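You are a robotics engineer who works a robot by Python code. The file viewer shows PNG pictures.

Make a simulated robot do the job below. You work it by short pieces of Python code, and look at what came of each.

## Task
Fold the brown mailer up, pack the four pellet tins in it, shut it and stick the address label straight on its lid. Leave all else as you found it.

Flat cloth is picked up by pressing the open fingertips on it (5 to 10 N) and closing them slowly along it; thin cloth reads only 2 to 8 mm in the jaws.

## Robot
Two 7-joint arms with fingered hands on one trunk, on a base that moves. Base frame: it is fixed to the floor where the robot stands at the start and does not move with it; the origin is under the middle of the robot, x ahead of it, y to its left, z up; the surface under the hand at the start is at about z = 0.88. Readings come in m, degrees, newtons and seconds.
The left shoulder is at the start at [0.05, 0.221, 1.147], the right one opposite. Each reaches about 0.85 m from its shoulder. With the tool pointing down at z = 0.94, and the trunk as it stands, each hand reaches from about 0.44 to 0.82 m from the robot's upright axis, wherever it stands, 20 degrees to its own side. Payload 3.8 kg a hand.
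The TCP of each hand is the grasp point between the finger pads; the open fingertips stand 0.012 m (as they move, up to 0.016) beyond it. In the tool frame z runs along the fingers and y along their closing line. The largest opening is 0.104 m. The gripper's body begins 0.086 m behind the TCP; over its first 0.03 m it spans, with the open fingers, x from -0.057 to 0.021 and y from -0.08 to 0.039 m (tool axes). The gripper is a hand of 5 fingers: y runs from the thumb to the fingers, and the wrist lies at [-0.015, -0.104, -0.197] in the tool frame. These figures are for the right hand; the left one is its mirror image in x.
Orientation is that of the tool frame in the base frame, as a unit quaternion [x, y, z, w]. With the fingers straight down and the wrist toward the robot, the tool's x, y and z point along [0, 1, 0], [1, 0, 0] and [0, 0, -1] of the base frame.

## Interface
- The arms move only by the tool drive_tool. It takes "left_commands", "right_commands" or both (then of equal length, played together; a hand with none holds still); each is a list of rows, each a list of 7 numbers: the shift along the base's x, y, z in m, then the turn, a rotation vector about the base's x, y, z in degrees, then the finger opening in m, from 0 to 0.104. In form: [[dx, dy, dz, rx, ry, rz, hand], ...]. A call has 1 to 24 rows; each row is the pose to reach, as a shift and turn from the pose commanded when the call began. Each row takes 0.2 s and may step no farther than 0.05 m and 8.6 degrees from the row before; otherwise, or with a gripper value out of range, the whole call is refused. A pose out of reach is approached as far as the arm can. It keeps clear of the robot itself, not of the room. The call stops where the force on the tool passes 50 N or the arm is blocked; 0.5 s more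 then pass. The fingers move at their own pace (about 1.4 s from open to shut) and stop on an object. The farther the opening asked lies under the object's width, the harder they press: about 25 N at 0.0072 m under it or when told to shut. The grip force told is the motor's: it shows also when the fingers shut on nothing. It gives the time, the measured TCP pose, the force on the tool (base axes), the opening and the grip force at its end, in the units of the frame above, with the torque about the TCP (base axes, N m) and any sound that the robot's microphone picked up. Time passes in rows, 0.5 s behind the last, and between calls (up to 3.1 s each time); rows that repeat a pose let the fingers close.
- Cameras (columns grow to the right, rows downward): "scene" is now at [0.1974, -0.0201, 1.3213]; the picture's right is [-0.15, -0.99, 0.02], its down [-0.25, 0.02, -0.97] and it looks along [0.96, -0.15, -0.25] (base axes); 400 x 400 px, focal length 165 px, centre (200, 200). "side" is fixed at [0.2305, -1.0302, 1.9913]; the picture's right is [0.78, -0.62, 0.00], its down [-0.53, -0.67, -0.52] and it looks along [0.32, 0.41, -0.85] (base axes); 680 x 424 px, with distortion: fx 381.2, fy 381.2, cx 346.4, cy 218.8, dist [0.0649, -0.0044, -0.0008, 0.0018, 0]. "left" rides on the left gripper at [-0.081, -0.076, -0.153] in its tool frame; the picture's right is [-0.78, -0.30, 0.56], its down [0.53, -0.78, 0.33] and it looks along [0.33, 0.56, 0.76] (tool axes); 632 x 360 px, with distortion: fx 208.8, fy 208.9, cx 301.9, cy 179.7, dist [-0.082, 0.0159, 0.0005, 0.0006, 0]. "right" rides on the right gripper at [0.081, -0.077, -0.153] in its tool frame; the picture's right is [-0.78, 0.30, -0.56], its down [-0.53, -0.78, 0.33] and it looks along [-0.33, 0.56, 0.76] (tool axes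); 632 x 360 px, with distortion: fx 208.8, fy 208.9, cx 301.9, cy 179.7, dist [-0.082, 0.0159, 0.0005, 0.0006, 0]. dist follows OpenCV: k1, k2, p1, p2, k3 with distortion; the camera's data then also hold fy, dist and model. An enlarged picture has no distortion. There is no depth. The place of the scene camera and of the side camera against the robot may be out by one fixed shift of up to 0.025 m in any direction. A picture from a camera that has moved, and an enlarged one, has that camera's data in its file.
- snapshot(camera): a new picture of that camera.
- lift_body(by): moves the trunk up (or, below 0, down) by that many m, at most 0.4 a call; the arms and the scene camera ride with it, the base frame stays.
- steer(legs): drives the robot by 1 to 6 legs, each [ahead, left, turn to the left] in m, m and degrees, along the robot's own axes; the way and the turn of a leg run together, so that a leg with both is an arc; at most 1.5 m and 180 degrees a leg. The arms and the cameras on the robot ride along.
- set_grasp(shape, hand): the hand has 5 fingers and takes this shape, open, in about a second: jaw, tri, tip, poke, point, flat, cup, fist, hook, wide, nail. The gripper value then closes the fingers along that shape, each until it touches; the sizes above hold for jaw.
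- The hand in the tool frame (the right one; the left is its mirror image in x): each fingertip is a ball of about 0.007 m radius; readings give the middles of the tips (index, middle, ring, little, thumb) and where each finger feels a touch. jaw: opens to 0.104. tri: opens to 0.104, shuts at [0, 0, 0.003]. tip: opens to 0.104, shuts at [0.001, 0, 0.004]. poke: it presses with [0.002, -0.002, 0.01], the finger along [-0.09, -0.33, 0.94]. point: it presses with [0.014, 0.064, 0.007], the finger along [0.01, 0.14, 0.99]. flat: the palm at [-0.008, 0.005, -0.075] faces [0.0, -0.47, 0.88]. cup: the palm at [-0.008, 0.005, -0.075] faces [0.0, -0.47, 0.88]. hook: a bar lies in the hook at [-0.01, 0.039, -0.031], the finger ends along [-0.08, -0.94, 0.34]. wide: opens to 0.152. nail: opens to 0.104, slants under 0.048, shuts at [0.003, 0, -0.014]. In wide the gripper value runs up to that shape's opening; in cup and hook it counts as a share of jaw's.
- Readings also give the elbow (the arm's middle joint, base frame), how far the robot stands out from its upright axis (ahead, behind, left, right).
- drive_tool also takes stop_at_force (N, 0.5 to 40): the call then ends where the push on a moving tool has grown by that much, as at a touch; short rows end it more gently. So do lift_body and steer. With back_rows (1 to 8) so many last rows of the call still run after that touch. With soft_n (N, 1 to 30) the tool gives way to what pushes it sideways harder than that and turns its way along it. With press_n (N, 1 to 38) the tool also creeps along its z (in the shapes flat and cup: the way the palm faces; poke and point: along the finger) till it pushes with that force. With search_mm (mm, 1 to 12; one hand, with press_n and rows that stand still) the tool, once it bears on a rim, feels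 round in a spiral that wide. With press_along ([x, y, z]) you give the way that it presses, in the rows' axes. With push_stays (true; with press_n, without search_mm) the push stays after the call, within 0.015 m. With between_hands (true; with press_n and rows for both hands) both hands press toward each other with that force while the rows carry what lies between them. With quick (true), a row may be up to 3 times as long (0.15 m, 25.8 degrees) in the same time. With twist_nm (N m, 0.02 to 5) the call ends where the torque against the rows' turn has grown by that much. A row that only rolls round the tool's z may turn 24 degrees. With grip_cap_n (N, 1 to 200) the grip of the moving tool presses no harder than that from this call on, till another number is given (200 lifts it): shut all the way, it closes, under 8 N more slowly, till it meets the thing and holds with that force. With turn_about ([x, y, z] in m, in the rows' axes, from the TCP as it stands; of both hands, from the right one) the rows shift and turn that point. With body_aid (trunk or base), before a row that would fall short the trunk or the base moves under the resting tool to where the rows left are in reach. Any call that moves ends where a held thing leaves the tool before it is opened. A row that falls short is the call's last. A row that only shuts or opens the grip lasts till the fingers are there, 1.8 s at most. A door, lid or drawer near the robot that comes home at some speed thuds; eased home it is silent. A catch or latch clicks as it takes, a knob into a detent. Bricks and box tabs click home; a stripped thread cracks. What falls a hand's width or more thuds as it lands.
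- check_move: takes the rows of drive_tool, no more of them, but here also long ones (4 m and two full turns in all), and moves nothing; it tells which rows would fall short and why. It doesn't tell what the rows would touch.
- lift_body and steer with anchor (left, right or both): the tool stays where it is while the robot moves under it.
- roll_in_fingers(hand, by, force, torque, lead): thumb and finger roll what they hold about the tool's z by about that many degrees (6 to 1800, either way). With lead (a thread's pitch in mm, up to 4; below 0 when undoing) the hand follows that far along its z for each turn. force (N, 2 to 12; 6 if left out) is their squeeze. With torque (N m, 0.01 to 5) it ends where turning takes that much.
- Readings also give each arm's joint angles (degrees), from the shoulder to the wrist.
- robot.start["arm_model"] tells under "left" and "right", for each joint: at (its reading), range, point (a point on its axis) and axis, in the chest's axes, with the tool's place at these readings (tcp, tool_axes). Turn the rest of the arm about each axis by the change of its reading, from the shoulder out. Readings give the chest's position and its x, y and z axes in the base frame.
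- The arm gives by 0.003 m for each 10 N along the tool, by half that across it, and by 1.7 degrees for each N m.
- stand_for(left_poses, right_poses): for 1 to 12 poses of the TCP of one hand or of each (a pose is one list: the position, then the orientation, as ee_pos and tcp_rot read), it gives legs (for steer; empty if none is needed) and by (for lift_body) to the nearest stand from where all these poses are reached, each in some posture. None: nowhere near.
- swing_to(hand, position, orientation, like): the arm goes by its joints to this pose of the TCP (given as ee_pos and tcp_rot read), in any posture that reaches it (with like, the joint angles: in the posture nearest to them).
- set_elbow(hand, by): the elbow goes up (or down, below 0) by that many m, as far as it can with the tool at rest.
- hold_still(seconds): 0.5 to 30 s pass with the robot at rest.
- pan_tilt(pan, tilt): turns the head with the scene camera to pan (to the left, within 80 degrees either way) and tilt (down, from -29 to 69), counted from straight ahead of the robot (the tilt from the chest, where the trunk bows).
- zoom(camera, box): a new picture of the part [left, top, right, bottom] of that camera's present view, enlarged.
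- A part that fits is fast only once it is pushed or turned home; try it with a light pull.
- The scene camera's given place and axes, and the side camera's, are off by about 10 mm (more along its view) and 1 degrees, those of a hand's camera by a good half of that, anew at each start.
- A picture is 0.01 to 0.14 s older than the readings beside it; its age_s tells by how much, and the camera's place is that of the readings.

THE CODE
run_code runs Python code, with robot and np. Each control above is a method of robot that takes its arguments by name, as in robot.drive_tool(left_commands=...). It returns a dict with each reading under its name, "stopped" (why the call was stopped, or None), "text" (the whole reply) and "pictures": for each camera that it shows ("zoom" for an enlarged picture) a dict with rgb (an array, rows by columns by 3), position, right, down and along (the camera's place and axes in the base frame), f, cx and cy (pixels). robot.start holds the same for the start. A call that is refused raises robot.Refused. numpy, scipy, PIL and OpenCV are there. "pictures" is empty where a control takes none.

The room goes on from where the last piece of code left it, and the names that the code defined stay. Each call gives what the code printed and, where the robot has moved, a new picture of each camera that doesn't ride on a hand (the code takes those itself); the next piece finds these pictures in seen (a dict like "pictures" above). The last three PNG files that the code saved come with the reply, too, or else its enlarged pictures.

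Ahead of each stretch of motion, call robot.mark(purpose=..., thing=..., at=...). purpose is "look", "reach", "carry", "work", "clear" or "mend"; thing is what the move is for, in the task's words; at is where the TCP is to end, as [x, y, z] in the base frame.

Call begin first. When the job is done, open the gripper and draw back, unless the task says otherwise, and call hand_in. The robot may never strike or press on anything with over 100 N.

Request:
begin()

```text
The code runs in /workdir/runs/start0.
t: 0.0
left_ee_pos: [0.4964, 0.1465, 1.1382]
left_tcp_rot: [0.707, 0.707, 0.001, 0.0]
left_wrist_force: [0.1, -0.9, 0.1]
left_torque: [-0.02, 0.0, -0.03]
left_gripper_width: 0.1037
left_gripper_force: 0.0
left_shape: jaw
left_fingertips: [[-0.0059, 0.058, 0.0032], [0.0117, 0.0592, 0.0035], [0.0276, 0.0601, 0.0001], [0.0432, 0.0575, -0.0187], [0.0004, -0.0592, 0.0015]]
left_joint angles: [89.7, 41.2, -46.4, 112.5, 62.2, -109.8, 53.4]
left_elbow: [0.2857, 0.3954, 1.132]
right_ee_pos: [0.454, -0.2711, 1.1153]
right_tcp_rot: [0.707, 0.707, -0.001, 0.0]
right_wrist_force: [0.7, 0.0, 0.1]
right_torque: [-0.02, -0.01, -0.01]
right_gripper_width: 0.1036
right_gripper_force: 0.1
right_shape: jaw
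right_fingertips: [[0.0056, 0.058, 0.003], [-0.0118, 0.0592, 0.0038], [-0.028, 0.0594, 0.0001], [-0.0428, 0.0573, -0.0198], [-0.0006, -0.0593, 0.0026]]
right_joint angles: [70.2, 65.1, -26.4, 123.2, -108.6, 102.9, -137.9]
right_elbow: [0.1849, -0.4813, 1.1092]
trunk travel left (down, up): [-0.225, 0.231]
robot x, y, heading: [-0.0013, -0.0014, 0.2]
stands out: [0.572, 0.316, 0.475, 0.559]
chest position: [0.0114, -0.0004, 1.1525]
chest axes: [[0.99, 0.0, -0.1411], [0.0, 1.0, 0.0], [0.1411, 0.0, 0.99]]
head pan, tilt: [-8.7, 6.3]
at 0 s; pictures: scene, side
```

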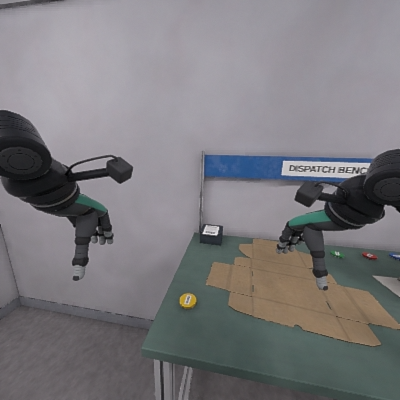

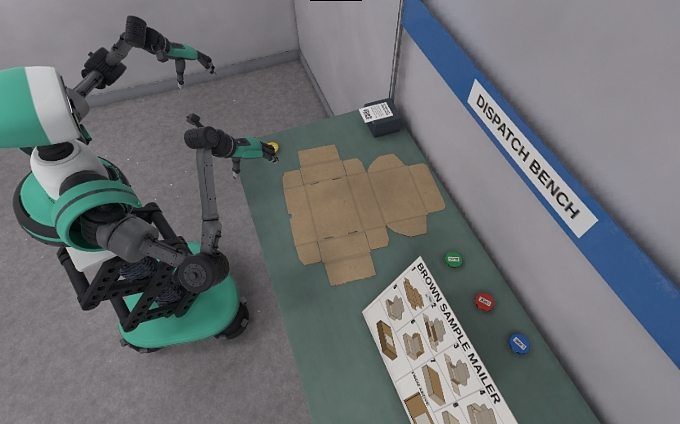

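```python
import numpy as np, cv2, os
from PIL import Image
print(robot.start.keys())
print({k:(v if k!='rgb' else v.shape) for k,v in robot.start['pictures']['side'].items()})
print({k:(v if k!='rgb' else v.shape) for k,v in robot.start['pictures']['scene'].items()})
print(robot.start['arm_model'])
def sv(p,name):
    Image.fromarray(np.asarray(p['rgb']).astype(np.uint8)).save(name)
z=robot.zoom(camera='side',box=[350,245,530,424]); 
print(z['text']); 
p=z['pictures']['zoom']; print({k:(v if k!='rgb' else v.shape) for k,v in p.items()})
sv(p,'a.png')
z=robot.zoom(camera='side',box=[270,130,460,300]);sv(z['pictures']['zoom'],'b.png')
z=robot.zoom(camera='side',box=[340,80,420,160]);sv(z['pictures']['zoom'],'c.png')
```

```text
dict_keys(['stopped', 'text', 't', 'left_ee_pos', 'left_tcp_rot', 'left_wrist_force', 'left_torque', 'left_gripper_width', 'left_gripper_force', 'left_shape', 'left_fingertips', 'left_joint angles', 'left_elbow', 'right_ee_pos', 'right_tcp_rot', 'right_wrist_force', 'right_torque', 'right_gripper_width', 'right_gripper_force', 'right_shape', 'right_fingertips', 'right_joint angles', 'right_elbow', 'trunk travel left (down, up)', 'robot x, y, heading', 'stands out', 'chest position', 'chest axes', 'head pan, tilt', 'pictures', 'arm_model'])
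{'position': array([ 0.2305, -1.0302,  1.9913]), 'right': array([ 0.7827, -0.6224,  0.    ]), 'down': array([-0.532, -0.669, -0.519]), 'along': array([ 0.323 ,  0.4062, -0.8548]), 'f': 381.2, 'cx': 346.4, 'cy': 218.8, 'fy': 381.2, 'dist': array([ 0.0649, -0.0044, -0.0008,  0.0018,  0.    ]), 'model': 'radial', 'age_s': 0.027, 'rgb': (424, 680, 3)}
{'position': array([ 0.1974, -0.0201,  1.3213]), 'right': array([-0.1502, -0.9884,  0.0214]), 'down': array([-0.2469,  0.0166, -0.9689]), 'along': array([ 0.9573, -0.1508, -0.2466]), 'f': 164.6, 'cx': 200.0, 'cy': 200.0, 'age_s': 0.031, 'rgb': (400, 400, 3)}
{'left': {'at': [89.73, 41.21, -46.37, 112.49, 62.2, -109.84, 53.4], 'range': [[-66.0, 170.0], [-23.0, 147.0], [-147.0, 147.0], [2.0, 144.0], [-164.0, 164.0], [-115.0, 115.0], [-172.0, 172.0]], 'point': [[0.0397, 0.1521, 0.0002], [0.0397, 0.2211, 0.0002], [0.1056, 0.2789, -0.0001], [0.2736, 0.3974, 0.0196], [0.3159, 0.33, 0.0941], [0.3506, 0.1616, 0.2362], [0.3895, 0.1616, 0.1973]], 'axis': [[0.0, -1.0, 0.0], [0.0044, 0.0, 1.0], [-0.7523, -0.6588, 0.0033], [0.4514, -0.5191, -0.7258], [-0.1556, 0.7551, -0.6369], [-0.5667, -0.5963, -0.5686], [-0.7083, 0.0, 0.7059]], 'slides': [False, False, False, False, False, False, False], 'tcp': [0.4818, 0.1466, 0.0556], 'tool_axes': [[-0.0001, 1.0, -0.0001], [0.99, 0.0001, 0.1409], [0.1409, -0.0001, -0.99]]}, 'right': {'at': [70.22, 65.05, -26.36, 123.2, -108.62, 102.87, -137.95], 'range': [[-66.0, 170.0], [-23.0, 147.0], [-147.0, 147.0], [2.0, 144.0], [-164.0, 164.0], [-115.0, 115.0], [-172.0, 172.0]], 'point': [[0.0397, -0.152, 0.0002], [0.0397, -0.2211, 0.0002], [0.0745, -0.3005, -0.0123], [0.1758, -0.4803, -0.0205], [0.2337, -0.4312, 0.0577], [0.3125, -0.2855, 0.2071], [0.3514, -0.2855, 0.1683]], 'axis': [[0.0, -1.0, 0.0], [-0.3382,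 0.0, -0.9411], [0.397, -0.9067, -0.1426], [-0.6144, -0.3779, 0.6926], [0.3532, 0.6532, 0.6698], [-0.4724, 0.7425, -0.475], [0.7086, -0.0006, -0.7056]], 'slides': [False, False, False, False, False, False, False], 'tcp': [0.4437, -0.2706, 0.0266], 'tool_axes': [[0.0003, 1.0, -0.0005], [0.99, -0.0002, 0.1412], [0.1412, -0.0005, -0.99]]}}
2.41 times; it has an f, cx and cy of its own
{'position': array([ 0.2305, -1.0302,  1.9913]), 'right': array([ 0.7827, -0.6224,  0.    ]), 'down': array([-0.532, -0.669, -0.519]), 'along': array([ 0.323 ,  0.4062, -0.8548]), 'f': 917.2, 'cx': 118.7, 'cy': -62.4, 'age_s': 0.027, 'rgb': (423, 680, 3)}
at 0 s; pictures: a.png, b.png, c.png
```

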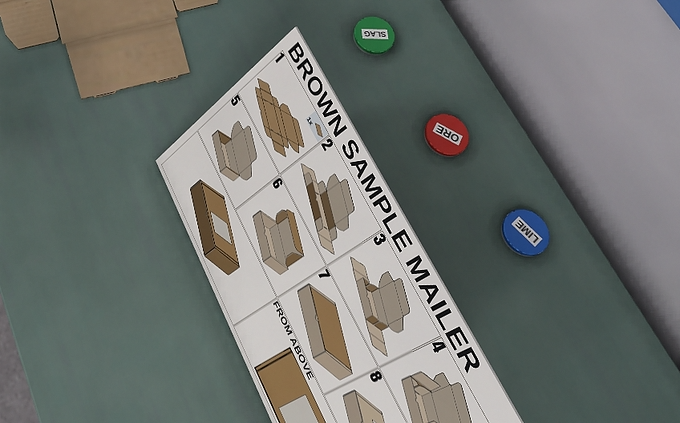

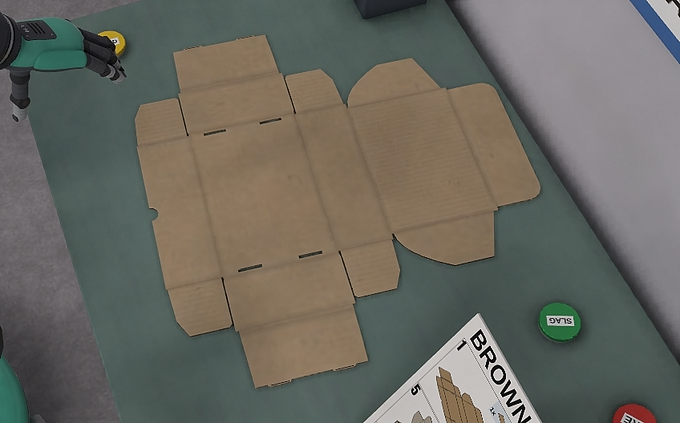

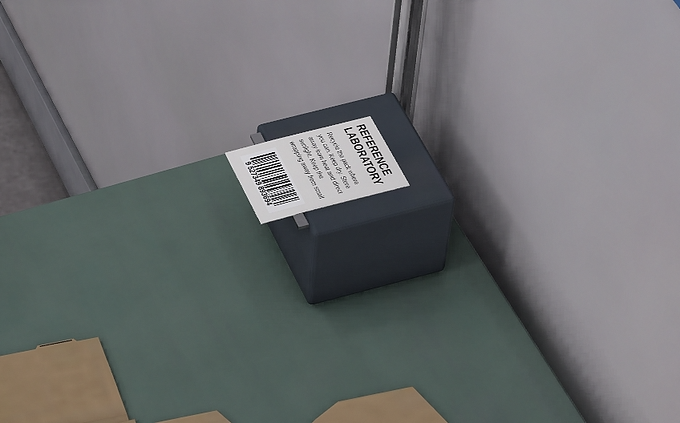

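```python
def zm(cam,box):
    z=robot.zoom(camera=cam,box=box); return z['pictures']['zoom']
def rot(img,ang):
    return np.asarray(Image.fromarray(img).rotate(ang,expand=True,resample=Image.BICUBIC))
p=zm('side',[360,255,473,345]); Image.fromarray(rot(p['rgb'],60)).save('a.png')
p=zm('side',[380,300,493,375]); Image.fromarray(rot(p['rgb'],60)).save('b.png')
p=zm('side',[395,350,515,424]); Image.fromarray(rot(p['rgb'],60)).save('c.png')
```

```text
at 0 s; pictures: a.png, b.png, c.png
```

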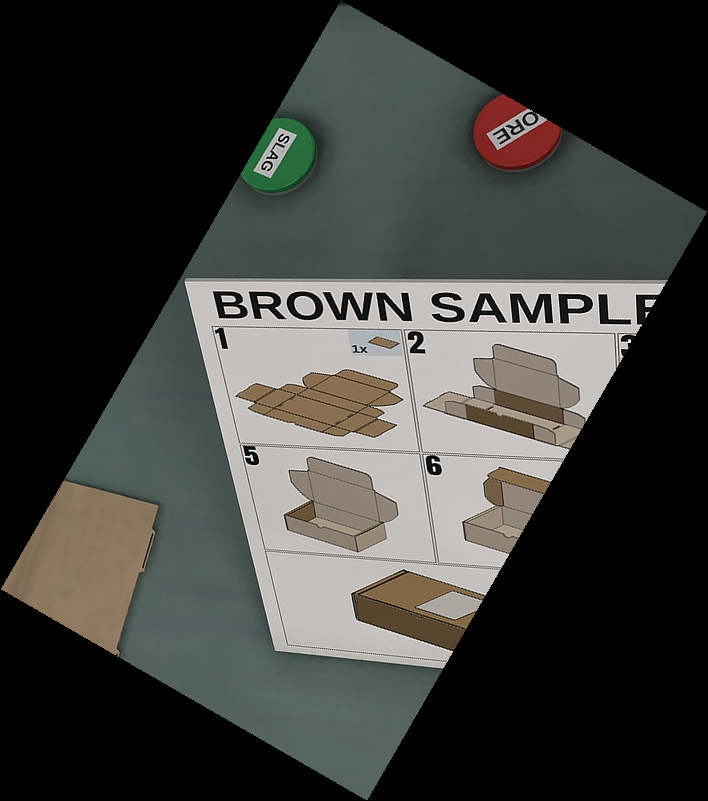

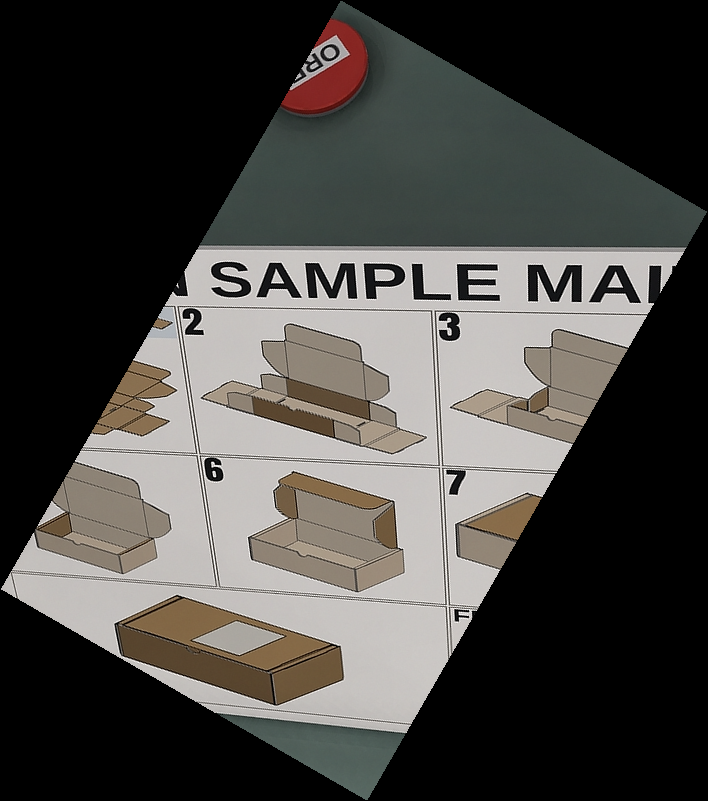

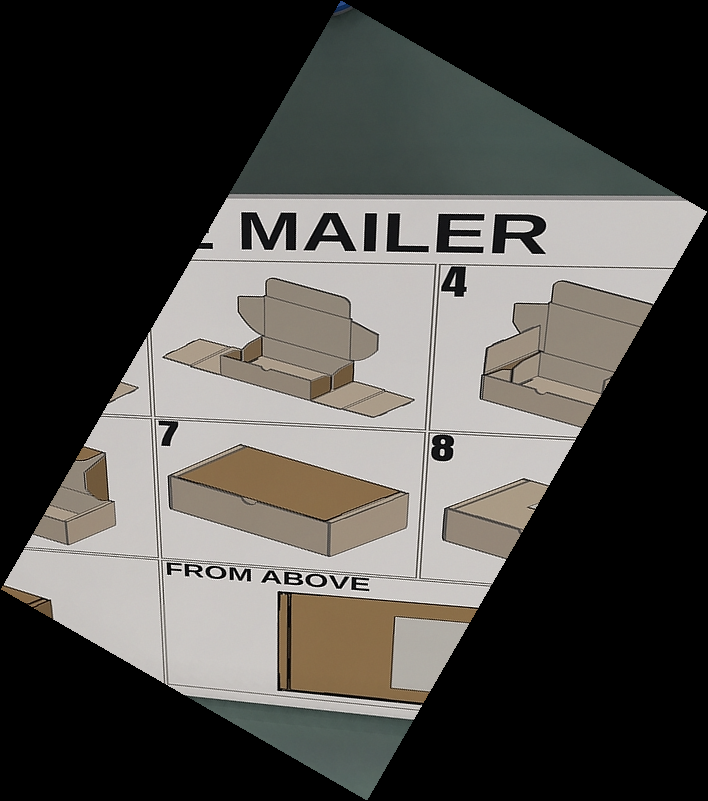

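```python
def proj(p,P):
    P=np.asarray(P,float); d=P-p['position']
    x=d@p['right']; y=d@p['down']; z=d@p['along']
    x=x/z;y=y/z
    if 'dist' in p and p['dist'] is not None:
        k1,k2,p1,p2,k3=p['dist']; r2=x*x+y*y; rad=1+k1*r2+k2*r2**2+k3*r2**3
        x,y=x*rad+2*p1*x*y+p2*(r2+2*x*x), y*rad+p1*(r2+2*y*y)+2*p2*x*y
    return np.stack([p['f']*x+p['cx'],p.get('fy',p['f'])*y+p['cy']],-1)
def ray(p,uv):
    uv=np.asarray(uv,float)
    x=(uv[...,0]-p['cx'])/p['f'];y=(uv[...,1]-p['cy'])/p.get('fy',p['f'])
    if 'dist' in p and p['dist'] is not None:
        k1,k2,p1,p2,k3=p['dist']; x0,y0=x.copy(),y.copy()
        for i in range(40):
            r2=x*x+y*y; rad=1+k1*r2+k2*r2**2+k3*r2**3
            x,y=(x0-2*p1*x*y-p2*(r2+2*x*x))/rad,(y0-p1*(r2+2*y*y)-2*p2*x*y)/rad
    d=x[...,None]*p['right']+y[...,None]*p['down']+p['along']
    return d/np.linalg.norm(d,axis=-1,keepdims=True)
def back(p,uv,z):
    d=ray(p,uv); t=(z-p['position'][2])/d[...,2]
    return p['position']+t[...,None]*d
def topview(ps,x0,x1,y0,y1,z,res=0.001,grid=0.05):
    # picture: up = +x, right = -y
    if isinstance(ps,dict): ps=[ps]
    H=int(round((x1-x0)/res));W=int(round((y1-y0)/res))
    X=x1-(np.arange(H)[:,None]+.5)*res+np.zeros((1,W));Y=y1-(np.arange(W)[None,:]+.5)*res+np.zeros((H,1))
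    out=np.zeros((H,W,3),np.uint8)
    for p in ps:
        uv=proj(p,np.stack([X,Y,np.full_like(X,z)],-1)).astype(np.float32)-0.5
        im=cv2.remap(p['rgb'],uv[...,0],uv[...,1],cv2.INTER_CUBIC)
        h,w=p['rgb'].shape[:2]
        m=(uv[...,0]>1)&(uv[...,0]<w-2)&(uv[...,1]>1)&(uv[...,1]<h-2)
        out[m]=im[m]
    if grid:
        for x in np.arange(np.ceil(x0/grid)*grid,x1,grid):
            r=int((x1-x)/res); cv2.putText(out,'%.2f'%x,(2,r+4),0,0.4,(255,255,0),1)
            for y in np.arange(np.ceil(y0/grid)*grid,y1,grid):
                c=int((y1-y)/res); cv2.drawMarker(out,(c,r),(255,255,0),cv2.MARKER_CROSS,5,1)
        for y in np.arange(np.ceil(y0/grid)*grid,y1,grid):
            c=int((y1-y)/res); cv2.putText(out,'%.2f'%y,(c-18,12),0,0.4,(255,255,0),1)
    return out
S=robot.start['pictures']['side'];C=robot.start['pictures']['scene']
zs=[S]+[zm('side',b) for b in ([270,130,460,300],[275,138,390,210],[275,205,390,290],[345,145,460,245],[340,90,420,150],[240,130,300,170])]
Image.fromarray(topview(zs,0.4,1.2,-1.1,0.2,0.88)).save('a.png')
zc=[C]+[zm('scene',b) for b in ([160,200,400,400],[170,210,290,330],[280,230,400,350])]
Image.fromarray(topview(zc,0.4,1.2,-1.1,0.2,0.88)).save('b.png')
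```

```text
at 0 s; pictures: a.png, b.png
```

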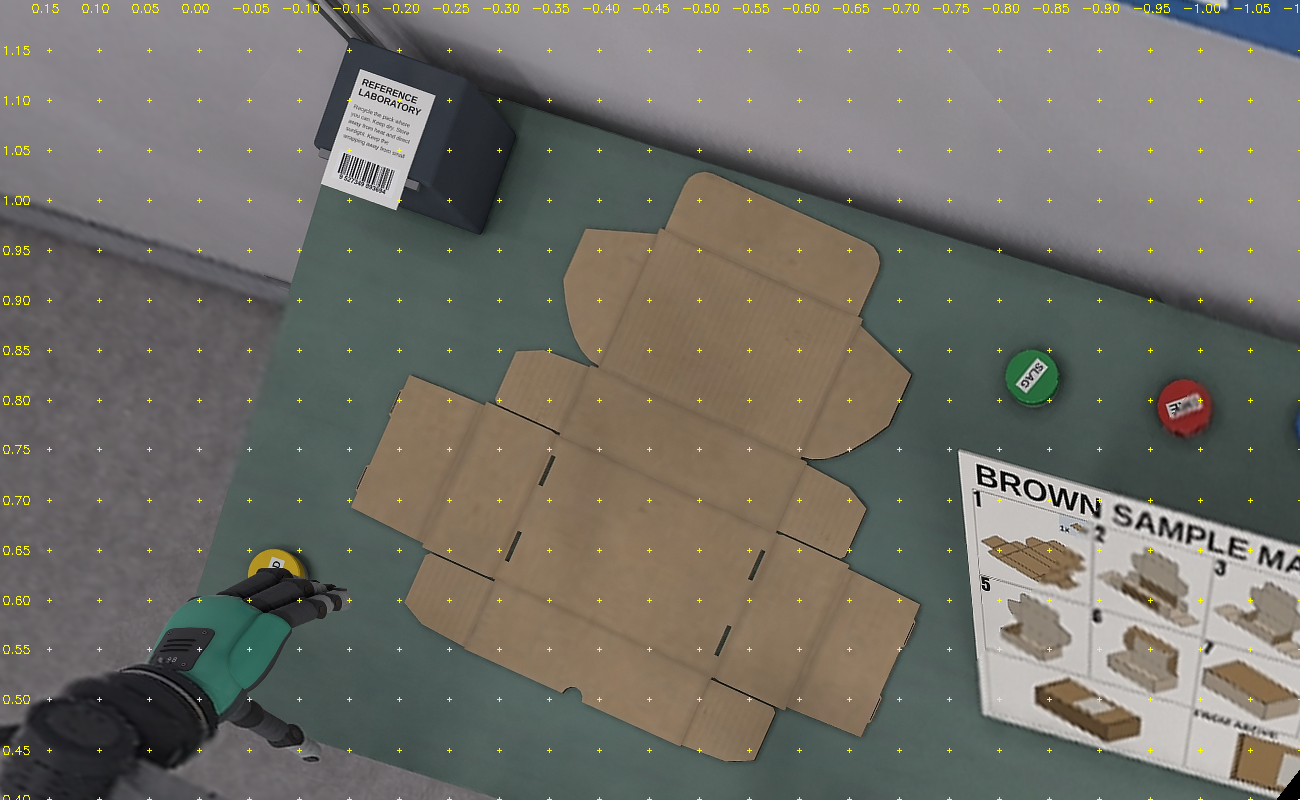

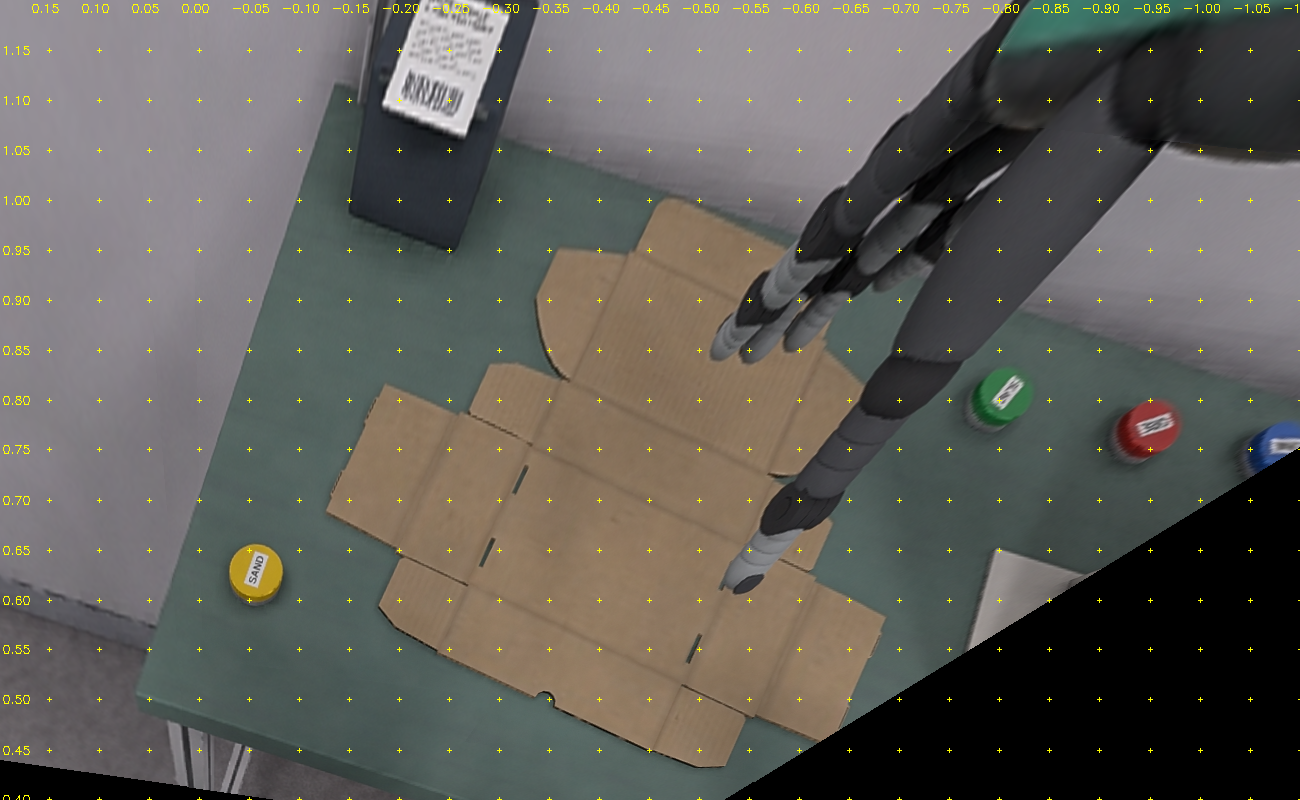

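```python
def snap(c): return robot.snapshot(camera=c)['pictures'][c]
L0=snap('left');R0=snap('right')
sv(L0,'a.png');sv(R0,'b.png')
print({k:(v if k!='rgb' else v.shape) for k,v in R0.items()})
p=zm('scene',[195,230,400,360]);sv(p,'c.png')
```

```text
{'position': array([ 0.3789, -0.1907,  1.2678]), 'right': array([ 0.2951, -0.7759,  0.5575]), 'down': array([-0.7772, -0.5343, -0.3323]), 'along': array([ 0.5557, -0.3353, -0.7607]), 'f': 208.8, 'cx': 301.9, 'cy': 179.7, 'fy': 208.9, 'dist': array([-0.082 ,  0.0159,  0.0005,  0.0006,  0.    ]), 'model': 'radial', 'age_s': 0.039, 'rgb': (360, 632, 3)}
at 0 s; pictures: a.png, b.png, c.png
```

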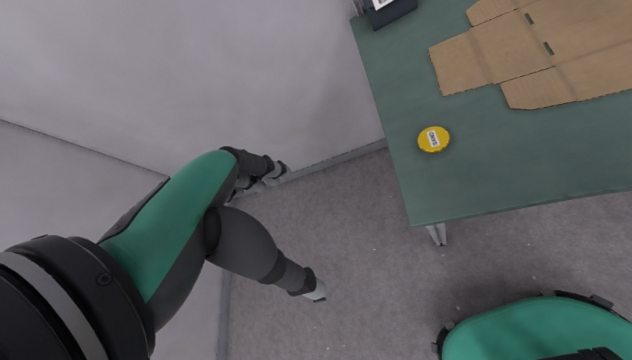

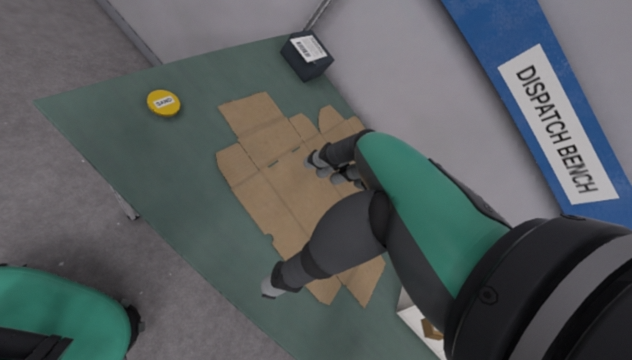

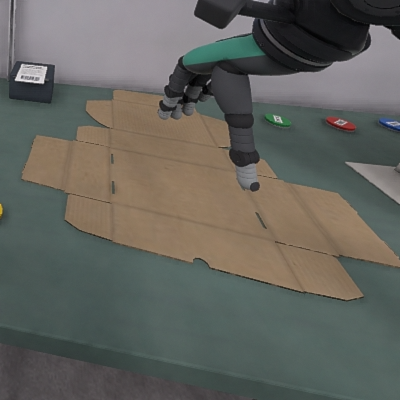

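```python
zl=[L0]+[zm('left',b) for b in ([400,0,632,160],[410,0,560,120],[500,0,632,120])]
zr=[R0]+[zm('right',b) for b in ([130,20,420,310],[200,80,370,200],[210,170,400,310])]
Image.fromarray(topview(zl,0.4,1.2,-0.8,0.2,0.88)).save('a.png')
Image.fromarray(topview(zr,0.4,1.2,-0.8,0.2,0.88)).save('b.png')
p=zm('scene',[200,255,270,325]);q=zm('scene',[270,290,340,360]);r=zm('scene',[330,290,400,360])
Image.fromarray(np.hstack([p['rgb'],q['rgb'],r['rgb']])).save('c.png')
```

```text
at 0 s; pictures: a.png, b.png, c.png
```

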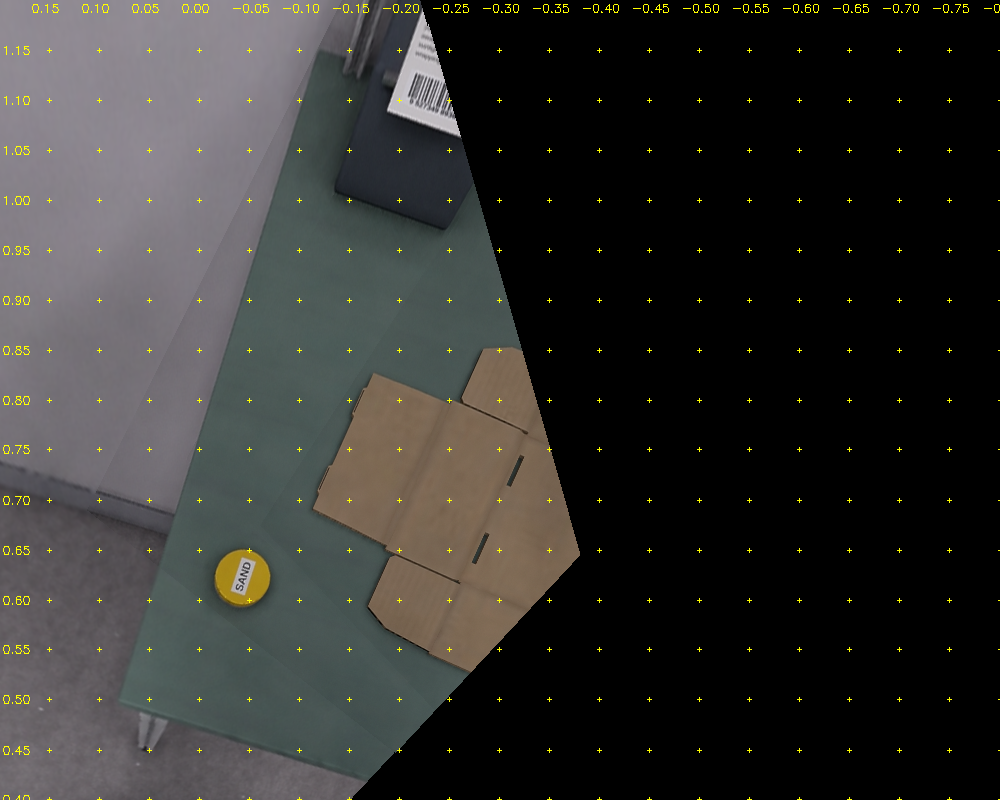

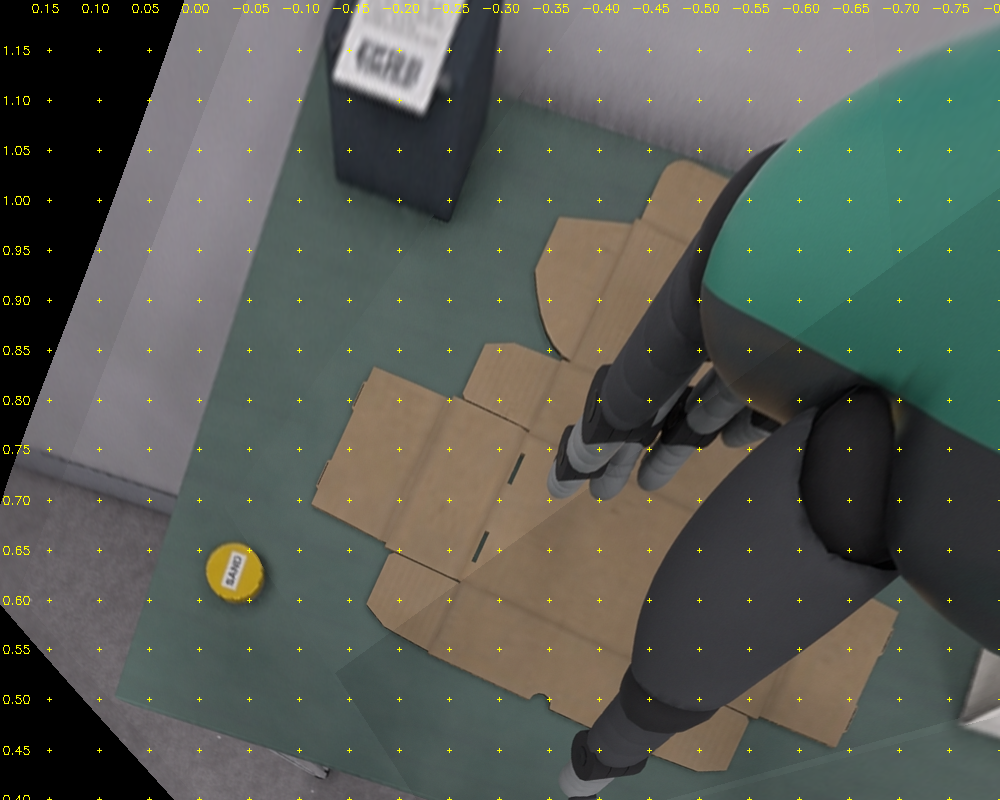

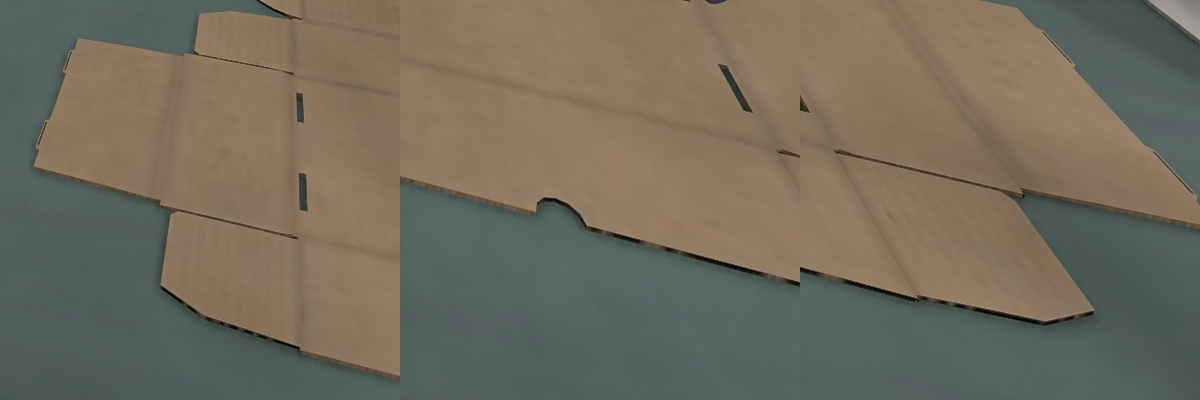

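```python
def Rz(a):
    a=np.radians(a);return np.array([[np.cos(a),-np.sin(a),0],[np.sin(a),np.cos(a),0],[0,0,1]])
def topview2(ps,o,ang,x0,x1,y0,y1,z,res=0.0005,grid=0.02,lab=True):
    if isinstance(ps,dict): ps=[ps]
    H=int(round((x1-x0)/res));W=int(round((y1-y0)/res))
    X=x1-(np.arange(H)[:,None]+.5)*res+np.zeros((1,W));Y=y1-(np.arange(W)[None,:]+.5)*res+np.zeros((H,1))
    P=np.stack([X,Y,np.zeros_like(X)],-1)@Rz(ang).T+np.array([o[0],o[1],z])
    out=np.zeros((H,W,3),np.uint8)
    for p in ps:
        uv=proj(p,P).astype(np.float32)-0.5
        im=cv2.remap(p['rgb'],uv[...,0],uv[...,1],cv2.INTER_CUBIC)
        h,w=p['rgb'].shape[:2]
        m=(uv[...,0]>1)&(uv[...,0]<w-2)&(uv[...,1]>1)&(uv[...,1]<h-2)&((P-p['position'])@p['along']>0)
        out[m]=im[m]
    if grid:
        xs=np.arange(np.ceil(x0/grid-1e-6),x1/grid)*grid; ys=np.arange(np.ceil(y0/grid-1e-6),y1/grid)*grid
        for x in xs:
            r=int(round((x1-x)/res)); cv2.putText(out,'%d'%round(x*1000),(2,r+4),0,0.35,(255,255,0),1)
            for y in ys:
                c=int(round((y1-y)/res)); cv2.drawMarker(out,(c,r),(255,255,0),cv2.MARKER_CROSS,2,1)
        for y in ys:
            c=int(round((y1-y)/res)); cv2.putText(out,'%d'%round(y*1000),(c-14,12),0,0.35,(255,255,0),1)
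    return out
zs=[S]+[zm('side',b) for b in ([270,130,460,300],[275,138,385,205],[275,180,385,250],[285,225,395,292],[345,145,455,212],[350,185,460,252])]
Image.fromarray(topview2(zs,(0.645,-0.433),-24,-0.17,0.40,-0.30,0.30,0.882)).save('a.png')
sv(zm('side',[0,60,330,380]),'b.png')
sv(zm('side',[170,105,290,185]),'c.png')
```

```text
at 0 s; pictures: a.png, b.png, c.png
```

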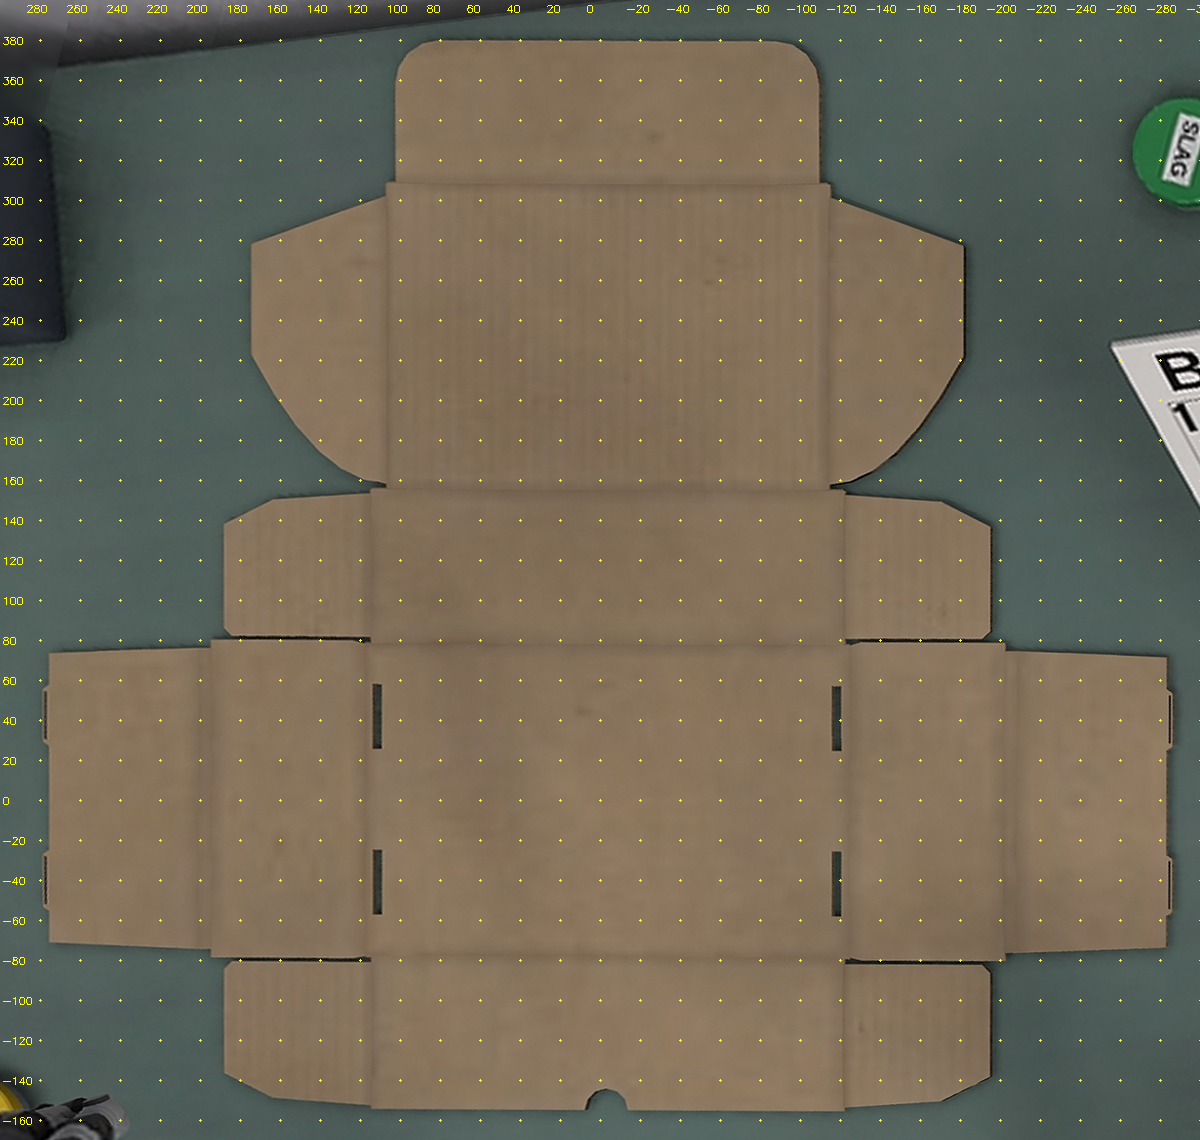

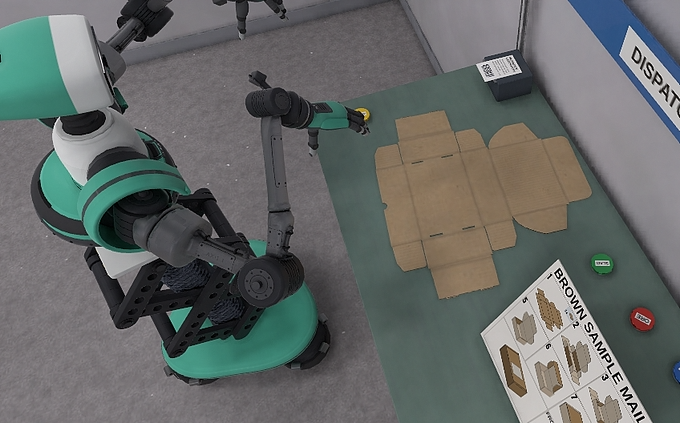

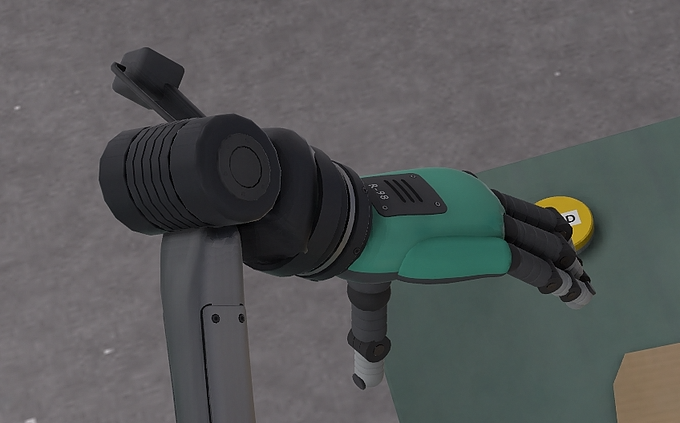

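```python
# model outline points (mm) in blank frame, from side view (centre Y=-4 there)
O_s=np.array([0.645,-0.433]); 
def half():
    return dict(
     fw=[(-78,0),(-154.5,0),(-154.5,118.5),(-78,118.5)],
    )
feat={'slot1':(41,115),'slot2':(-41,115),'iwA':(73,279.5),'iwB':(-72,279.5),'earF':(-137,192),'earB':(138,192),'earFb':(-80,192),'earBb':(80,192),
      'dust':(278,178),'dust0':(157,114),'lidc':(308,110),'tuck':(372,98)}
F={}
for k,(x,y) in feat.items():
    F[k+'L']=(x,y);F[k+'R']=(x,-y)
F['notch']=(-148,0)
ref_o=O_s+(Rz(-24)@np.array([0,-0.004,0]))[:2]
def brown(im):
    im=im.astype(np.float32); return (im[...,0]-im[...,1])/(im.sum(-1)+30)*10
def patch(ps,o,ang,x,y,h,z=0.882,res=0.0005):
    return topview2(ps,o,ang,x-h,x+h,y-h,y+h,z,res,grid=0)
def zoom_at(cam,p,P,half=None):
    uv=proj(p,P); h,w=p['rgb'].shape[:2]
    hw=w/10 if half is None else half; hh=hw*h/w
    if not(4<uv[0]<w-4 and 4<uv[1]<h-4): return None
    l=min(max(uv[0]-hw,0),w-2*hw);t=min(max(uv[1]-hh,0),h-2*hh)
    return zm(cam,[float(l),float(t),float(l+2*hw),float(t+2*hh)])
obs={}
guess={'scene':(C,np.array([0.637,-0.407])),'left':(L0,np.array([0.640,-0.405])),'right':(R0,np.array([0.641,-0.404]))}
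rows=[]
for k,(x,y) in F.items():
    x/=1000;y/=1000
    Ps=np.r_[ref_o,0.882]+Rz(-24)@np.array([x,y,0])
    zz=zoom_at('side',S,Ps); T=patch([zz],ref_o,-24,x,y,0.016)
    obs[('side',k)]=ray(S,proj(S,Ps))
    line=[T]
    for cam,(p,o) in guess.items():
        Pg=np.r_[o,0.882]+Rz(-24)@np.array([x,y,0])
        zc_=zoom_at(cam,p,Pg)
        if zc_ is None: line.append(T*0); continue
        I=patch([zc_],o,-24,x,y,0.046)
        r=cv2.matchTemplate(brown(I),brown(T),cv2.TM_CCOEFF_NORMED); _,mx,_,loc=cv2.minMaxLoc(r)
        dx=-(loc[1]-60)*0.0005;dy=-(loc[0]-60)*0.0005
        line.append(I[loc[1]:loc[1]+64,loc[0]:loc[0]+64])
        print(k,cam,round(mx,2),round(dx*1000,1),round(dy*1000,1))
        if mx>0.8:
            Pm=np.r_[o,0.882]+Rz(-24)@np.array([x+dx,y+dy,0]); d=Pm-p['position'];obs[(cam,k)]=d/np.linalg.norm(d)
    rows.append(np.vstack(line))
Image.fromarray(np.hstack(rows)).save('a.png'); print(list(F))
```

```text
slot1L scene 0.88 -5.5 -1.5
slot1L left 0.9 -0.5 5.5
slot1L right 0.89 1.5 2.0
slot1R scene 0.33 -6.0 2.0
slot1R right 0.21 -3.5 -11.0
slot2L scene 0.87 -2.5 0.0
slot2L left 0.86 -2.0 6.0
slot2L right 0.86 -1.0 3.0
slot2R scene 0.86 -6.0 3.0
slot2R right 0.19 12.5 -27.0
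iwAL scene 0.99 -2.5 -4.0
iwAL left 0.99 1.0 8.5
iwAL right 0.99 7.0 8.0
iwAR scene 0.99 -9.5 5.5
iwAR right 0.99 -2.0 -8.5
iwBL scene 0.99 -0.5 -2.0
iwBL left 0.99 -4.5 8.5
iwBL right 0.99 -0.5 9.0
iwBR right 0.99 -7.0 -6.5
earFL scene 0.99 1.5 -0.5
earFL left 0.98 -4.5 7.0
earFL right 0.99 -3.0 6.0
earFR scene 0.99 -2.0 3.5
earFR right 0.99 -6.5 -4.0
earBL scene 0.99 -7.0 -4.0
earBL left 0.99 3.0 6.0
earBL right 1.0 7.5 3.5
earBR scene 0.86 -13.0 3.0
earBR right 0.18 26.0 -30.0
earFbL scene 0.96 -1.0 -0.5
earFbL left 0.97 -4.0 7.5
earFbL right 0.97 -1.5 6.0
earFbR scene 0.96 -5.5 3.5
earFbR right 0.97 -6.0 -5.0
earBbL scene 0.96 -4.5 -3.0
earBbL left 0.95 1.5 7.0
earBbL right 0.98 5.5 4.5
earBbR scene 0.97 -9.5 4.0
earBbR right 0.18 -3.0 0.5
dustL scene 0.99 -14.5 -5.5
dustL right 0.99 13.0 1.5
dustR scene 0.81 -17.0 15.5
dustR right 0.65 -14.5 -30.0
dust0L scene 0.88 -9.0 3.0
dust0L right 0.89 6.5 4.5
dust0R scene 0.76 -13.0 -2.0
dust0R right 0.32 -20.0 30.0
lidcL scene 0.99 -16.5 -4.0
lidcL right 0.99 12.5 -1.5
lidcR scene 0.9 -20.0 1.5
lidcR right 0.47 -27.0 2.0
tuckL scene 0.93 -23.0 -5.0
tuckL right 0.96 13.5 -2.5
tuckR scene 0.48 -4.5 -16.5
tuckR right 0.16 -27.5 20.0
notch scene 0.97 -0.5 2.0
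notch right 0.98 -5.0 1.0
['slot1L', 'slot1R', 'slot2L', 'slot2R', 'iwAL', 'iwAR', 'iwBL', 'iwBR', 'earFL', 'earFR', 'earBL', 'earBR', 'earFbL', 'earFbR', 'earBbL', 'earBbR', 'dustL', 'dustR', 'dust0L', 'dust0R', 'lidcL', 'lidcR', 'tuckL', 'tuckR', 'notch']
at 0 s; pictures: a.png
```

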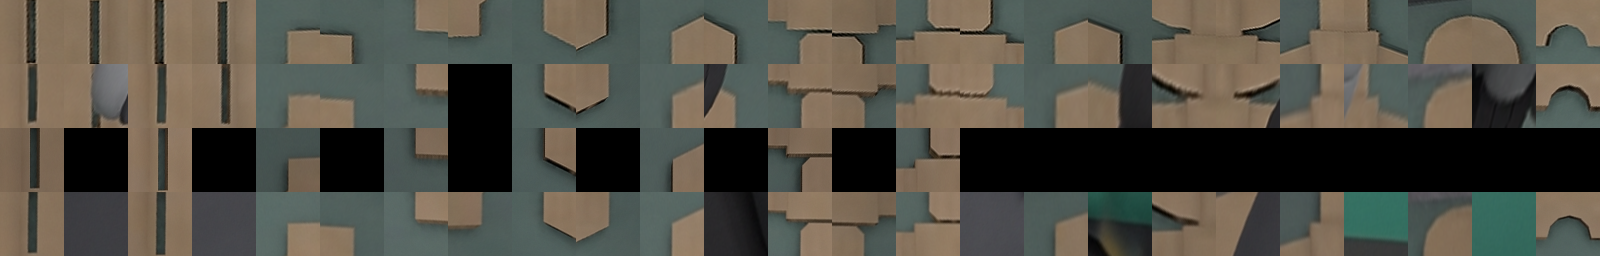

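```python
from scipy.spatial.transform import Rotation as Rot
from scipy.optimize import least_squares
for k in ['earBR','dustR','dust0R','lidcR','dust0L']: obs.pop(('scene',k),None)
st=robot.start
def pose(r,h): return np.array(r[h+'_ee_pos']),Rot.from_quat(r[h+'_tcp_rot']).as_matrix()
def tips(r,h):
    p,R=pose(r,h); return p+np.array(r[h+'_fingertips'])@R.T
def mark_pts(p,Ps,col=(255,0,0),rad=0.007):
    im=p['rgb'].copy()
    for P in Ps:
        uv=proj(p,P); rr=p['f']*rad/((P-p['position'])@p['along'])
        cv2.circle(im,(int(uv[0]*16-8),int(uv[1]*16-8)),int(abs(rr)*16),col,1,cv2.LINE_AA,4)
    return im
tr=tips(st,'right');tl=tips(st,'left')
Z={}
Z['sr']=zoom_at('side',S,tr.mean(0),57);Z['sl']=zoom_at('side',S,tl.mean(0),57)
Z['cr']=zoom_at('scene',C,(tr[0]+tr[4])/2,40);Z['cl']=zoom_at('scene',C,(tl[0]+tl[4])/2,40)
Z['rr']=zoom_at('right',R0,(tr[0]+tr[4])/2,170);Z['ll']=zoom_at('left',L0,(tl[0]+tl[4])/2,170)
Image.fromarray(np.hstack([mark_pts(Z['sr'],tr),mark_pts(Z['sl'],tl)])).save('a.png')
Image.fromarray(np.hstack([mark_pts(Z['cr'],tr),mark_pts(Z['cl'],tl)])).resize((1600,800),Image.BICUBIC).save('b.png')
Image.fromarray(np.hstack([mark_pts(Z['rr'],tr),mark_pts(Z['ll'],tl)])).save('c.png')
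for k in Z: print(k,np.round(proj(Z[k],tr if k[1]=='r' else tl),1).tolist())
```

```text
sr [[357.2, 171.0], [377.9, 191.5], [394.2, 205.9], [399.8, 199.3], [158.6, 291.7]]
sl [[394.6, 221.0], [382.0, 204.9], [368.5, 185.2], [341.0, 144.8], [198.4, 298.6]]
cr [[103.4, 122.6], [134.9, 120.4], [166.4, 111.1], [204.2, 74.0], [335.1, 308.5]]
cl [[275.5, 123.0], [233.6, 124.4], [194.0, 118.4], [144.2, 83.4], [90.5, 311.3]]
rr [[343.4, 84.6], [364.1, 98.9], [386.8, 110.4], [426.3, 115.5], [282.2, 295.3]]
ll [[290.6, 86.3], [269.2, 100.5], [247.2, 111.0], [208.7, 117.9], [350.4, 294.0]]
at 0 s; pictures: a.png, b.png, c.png
```

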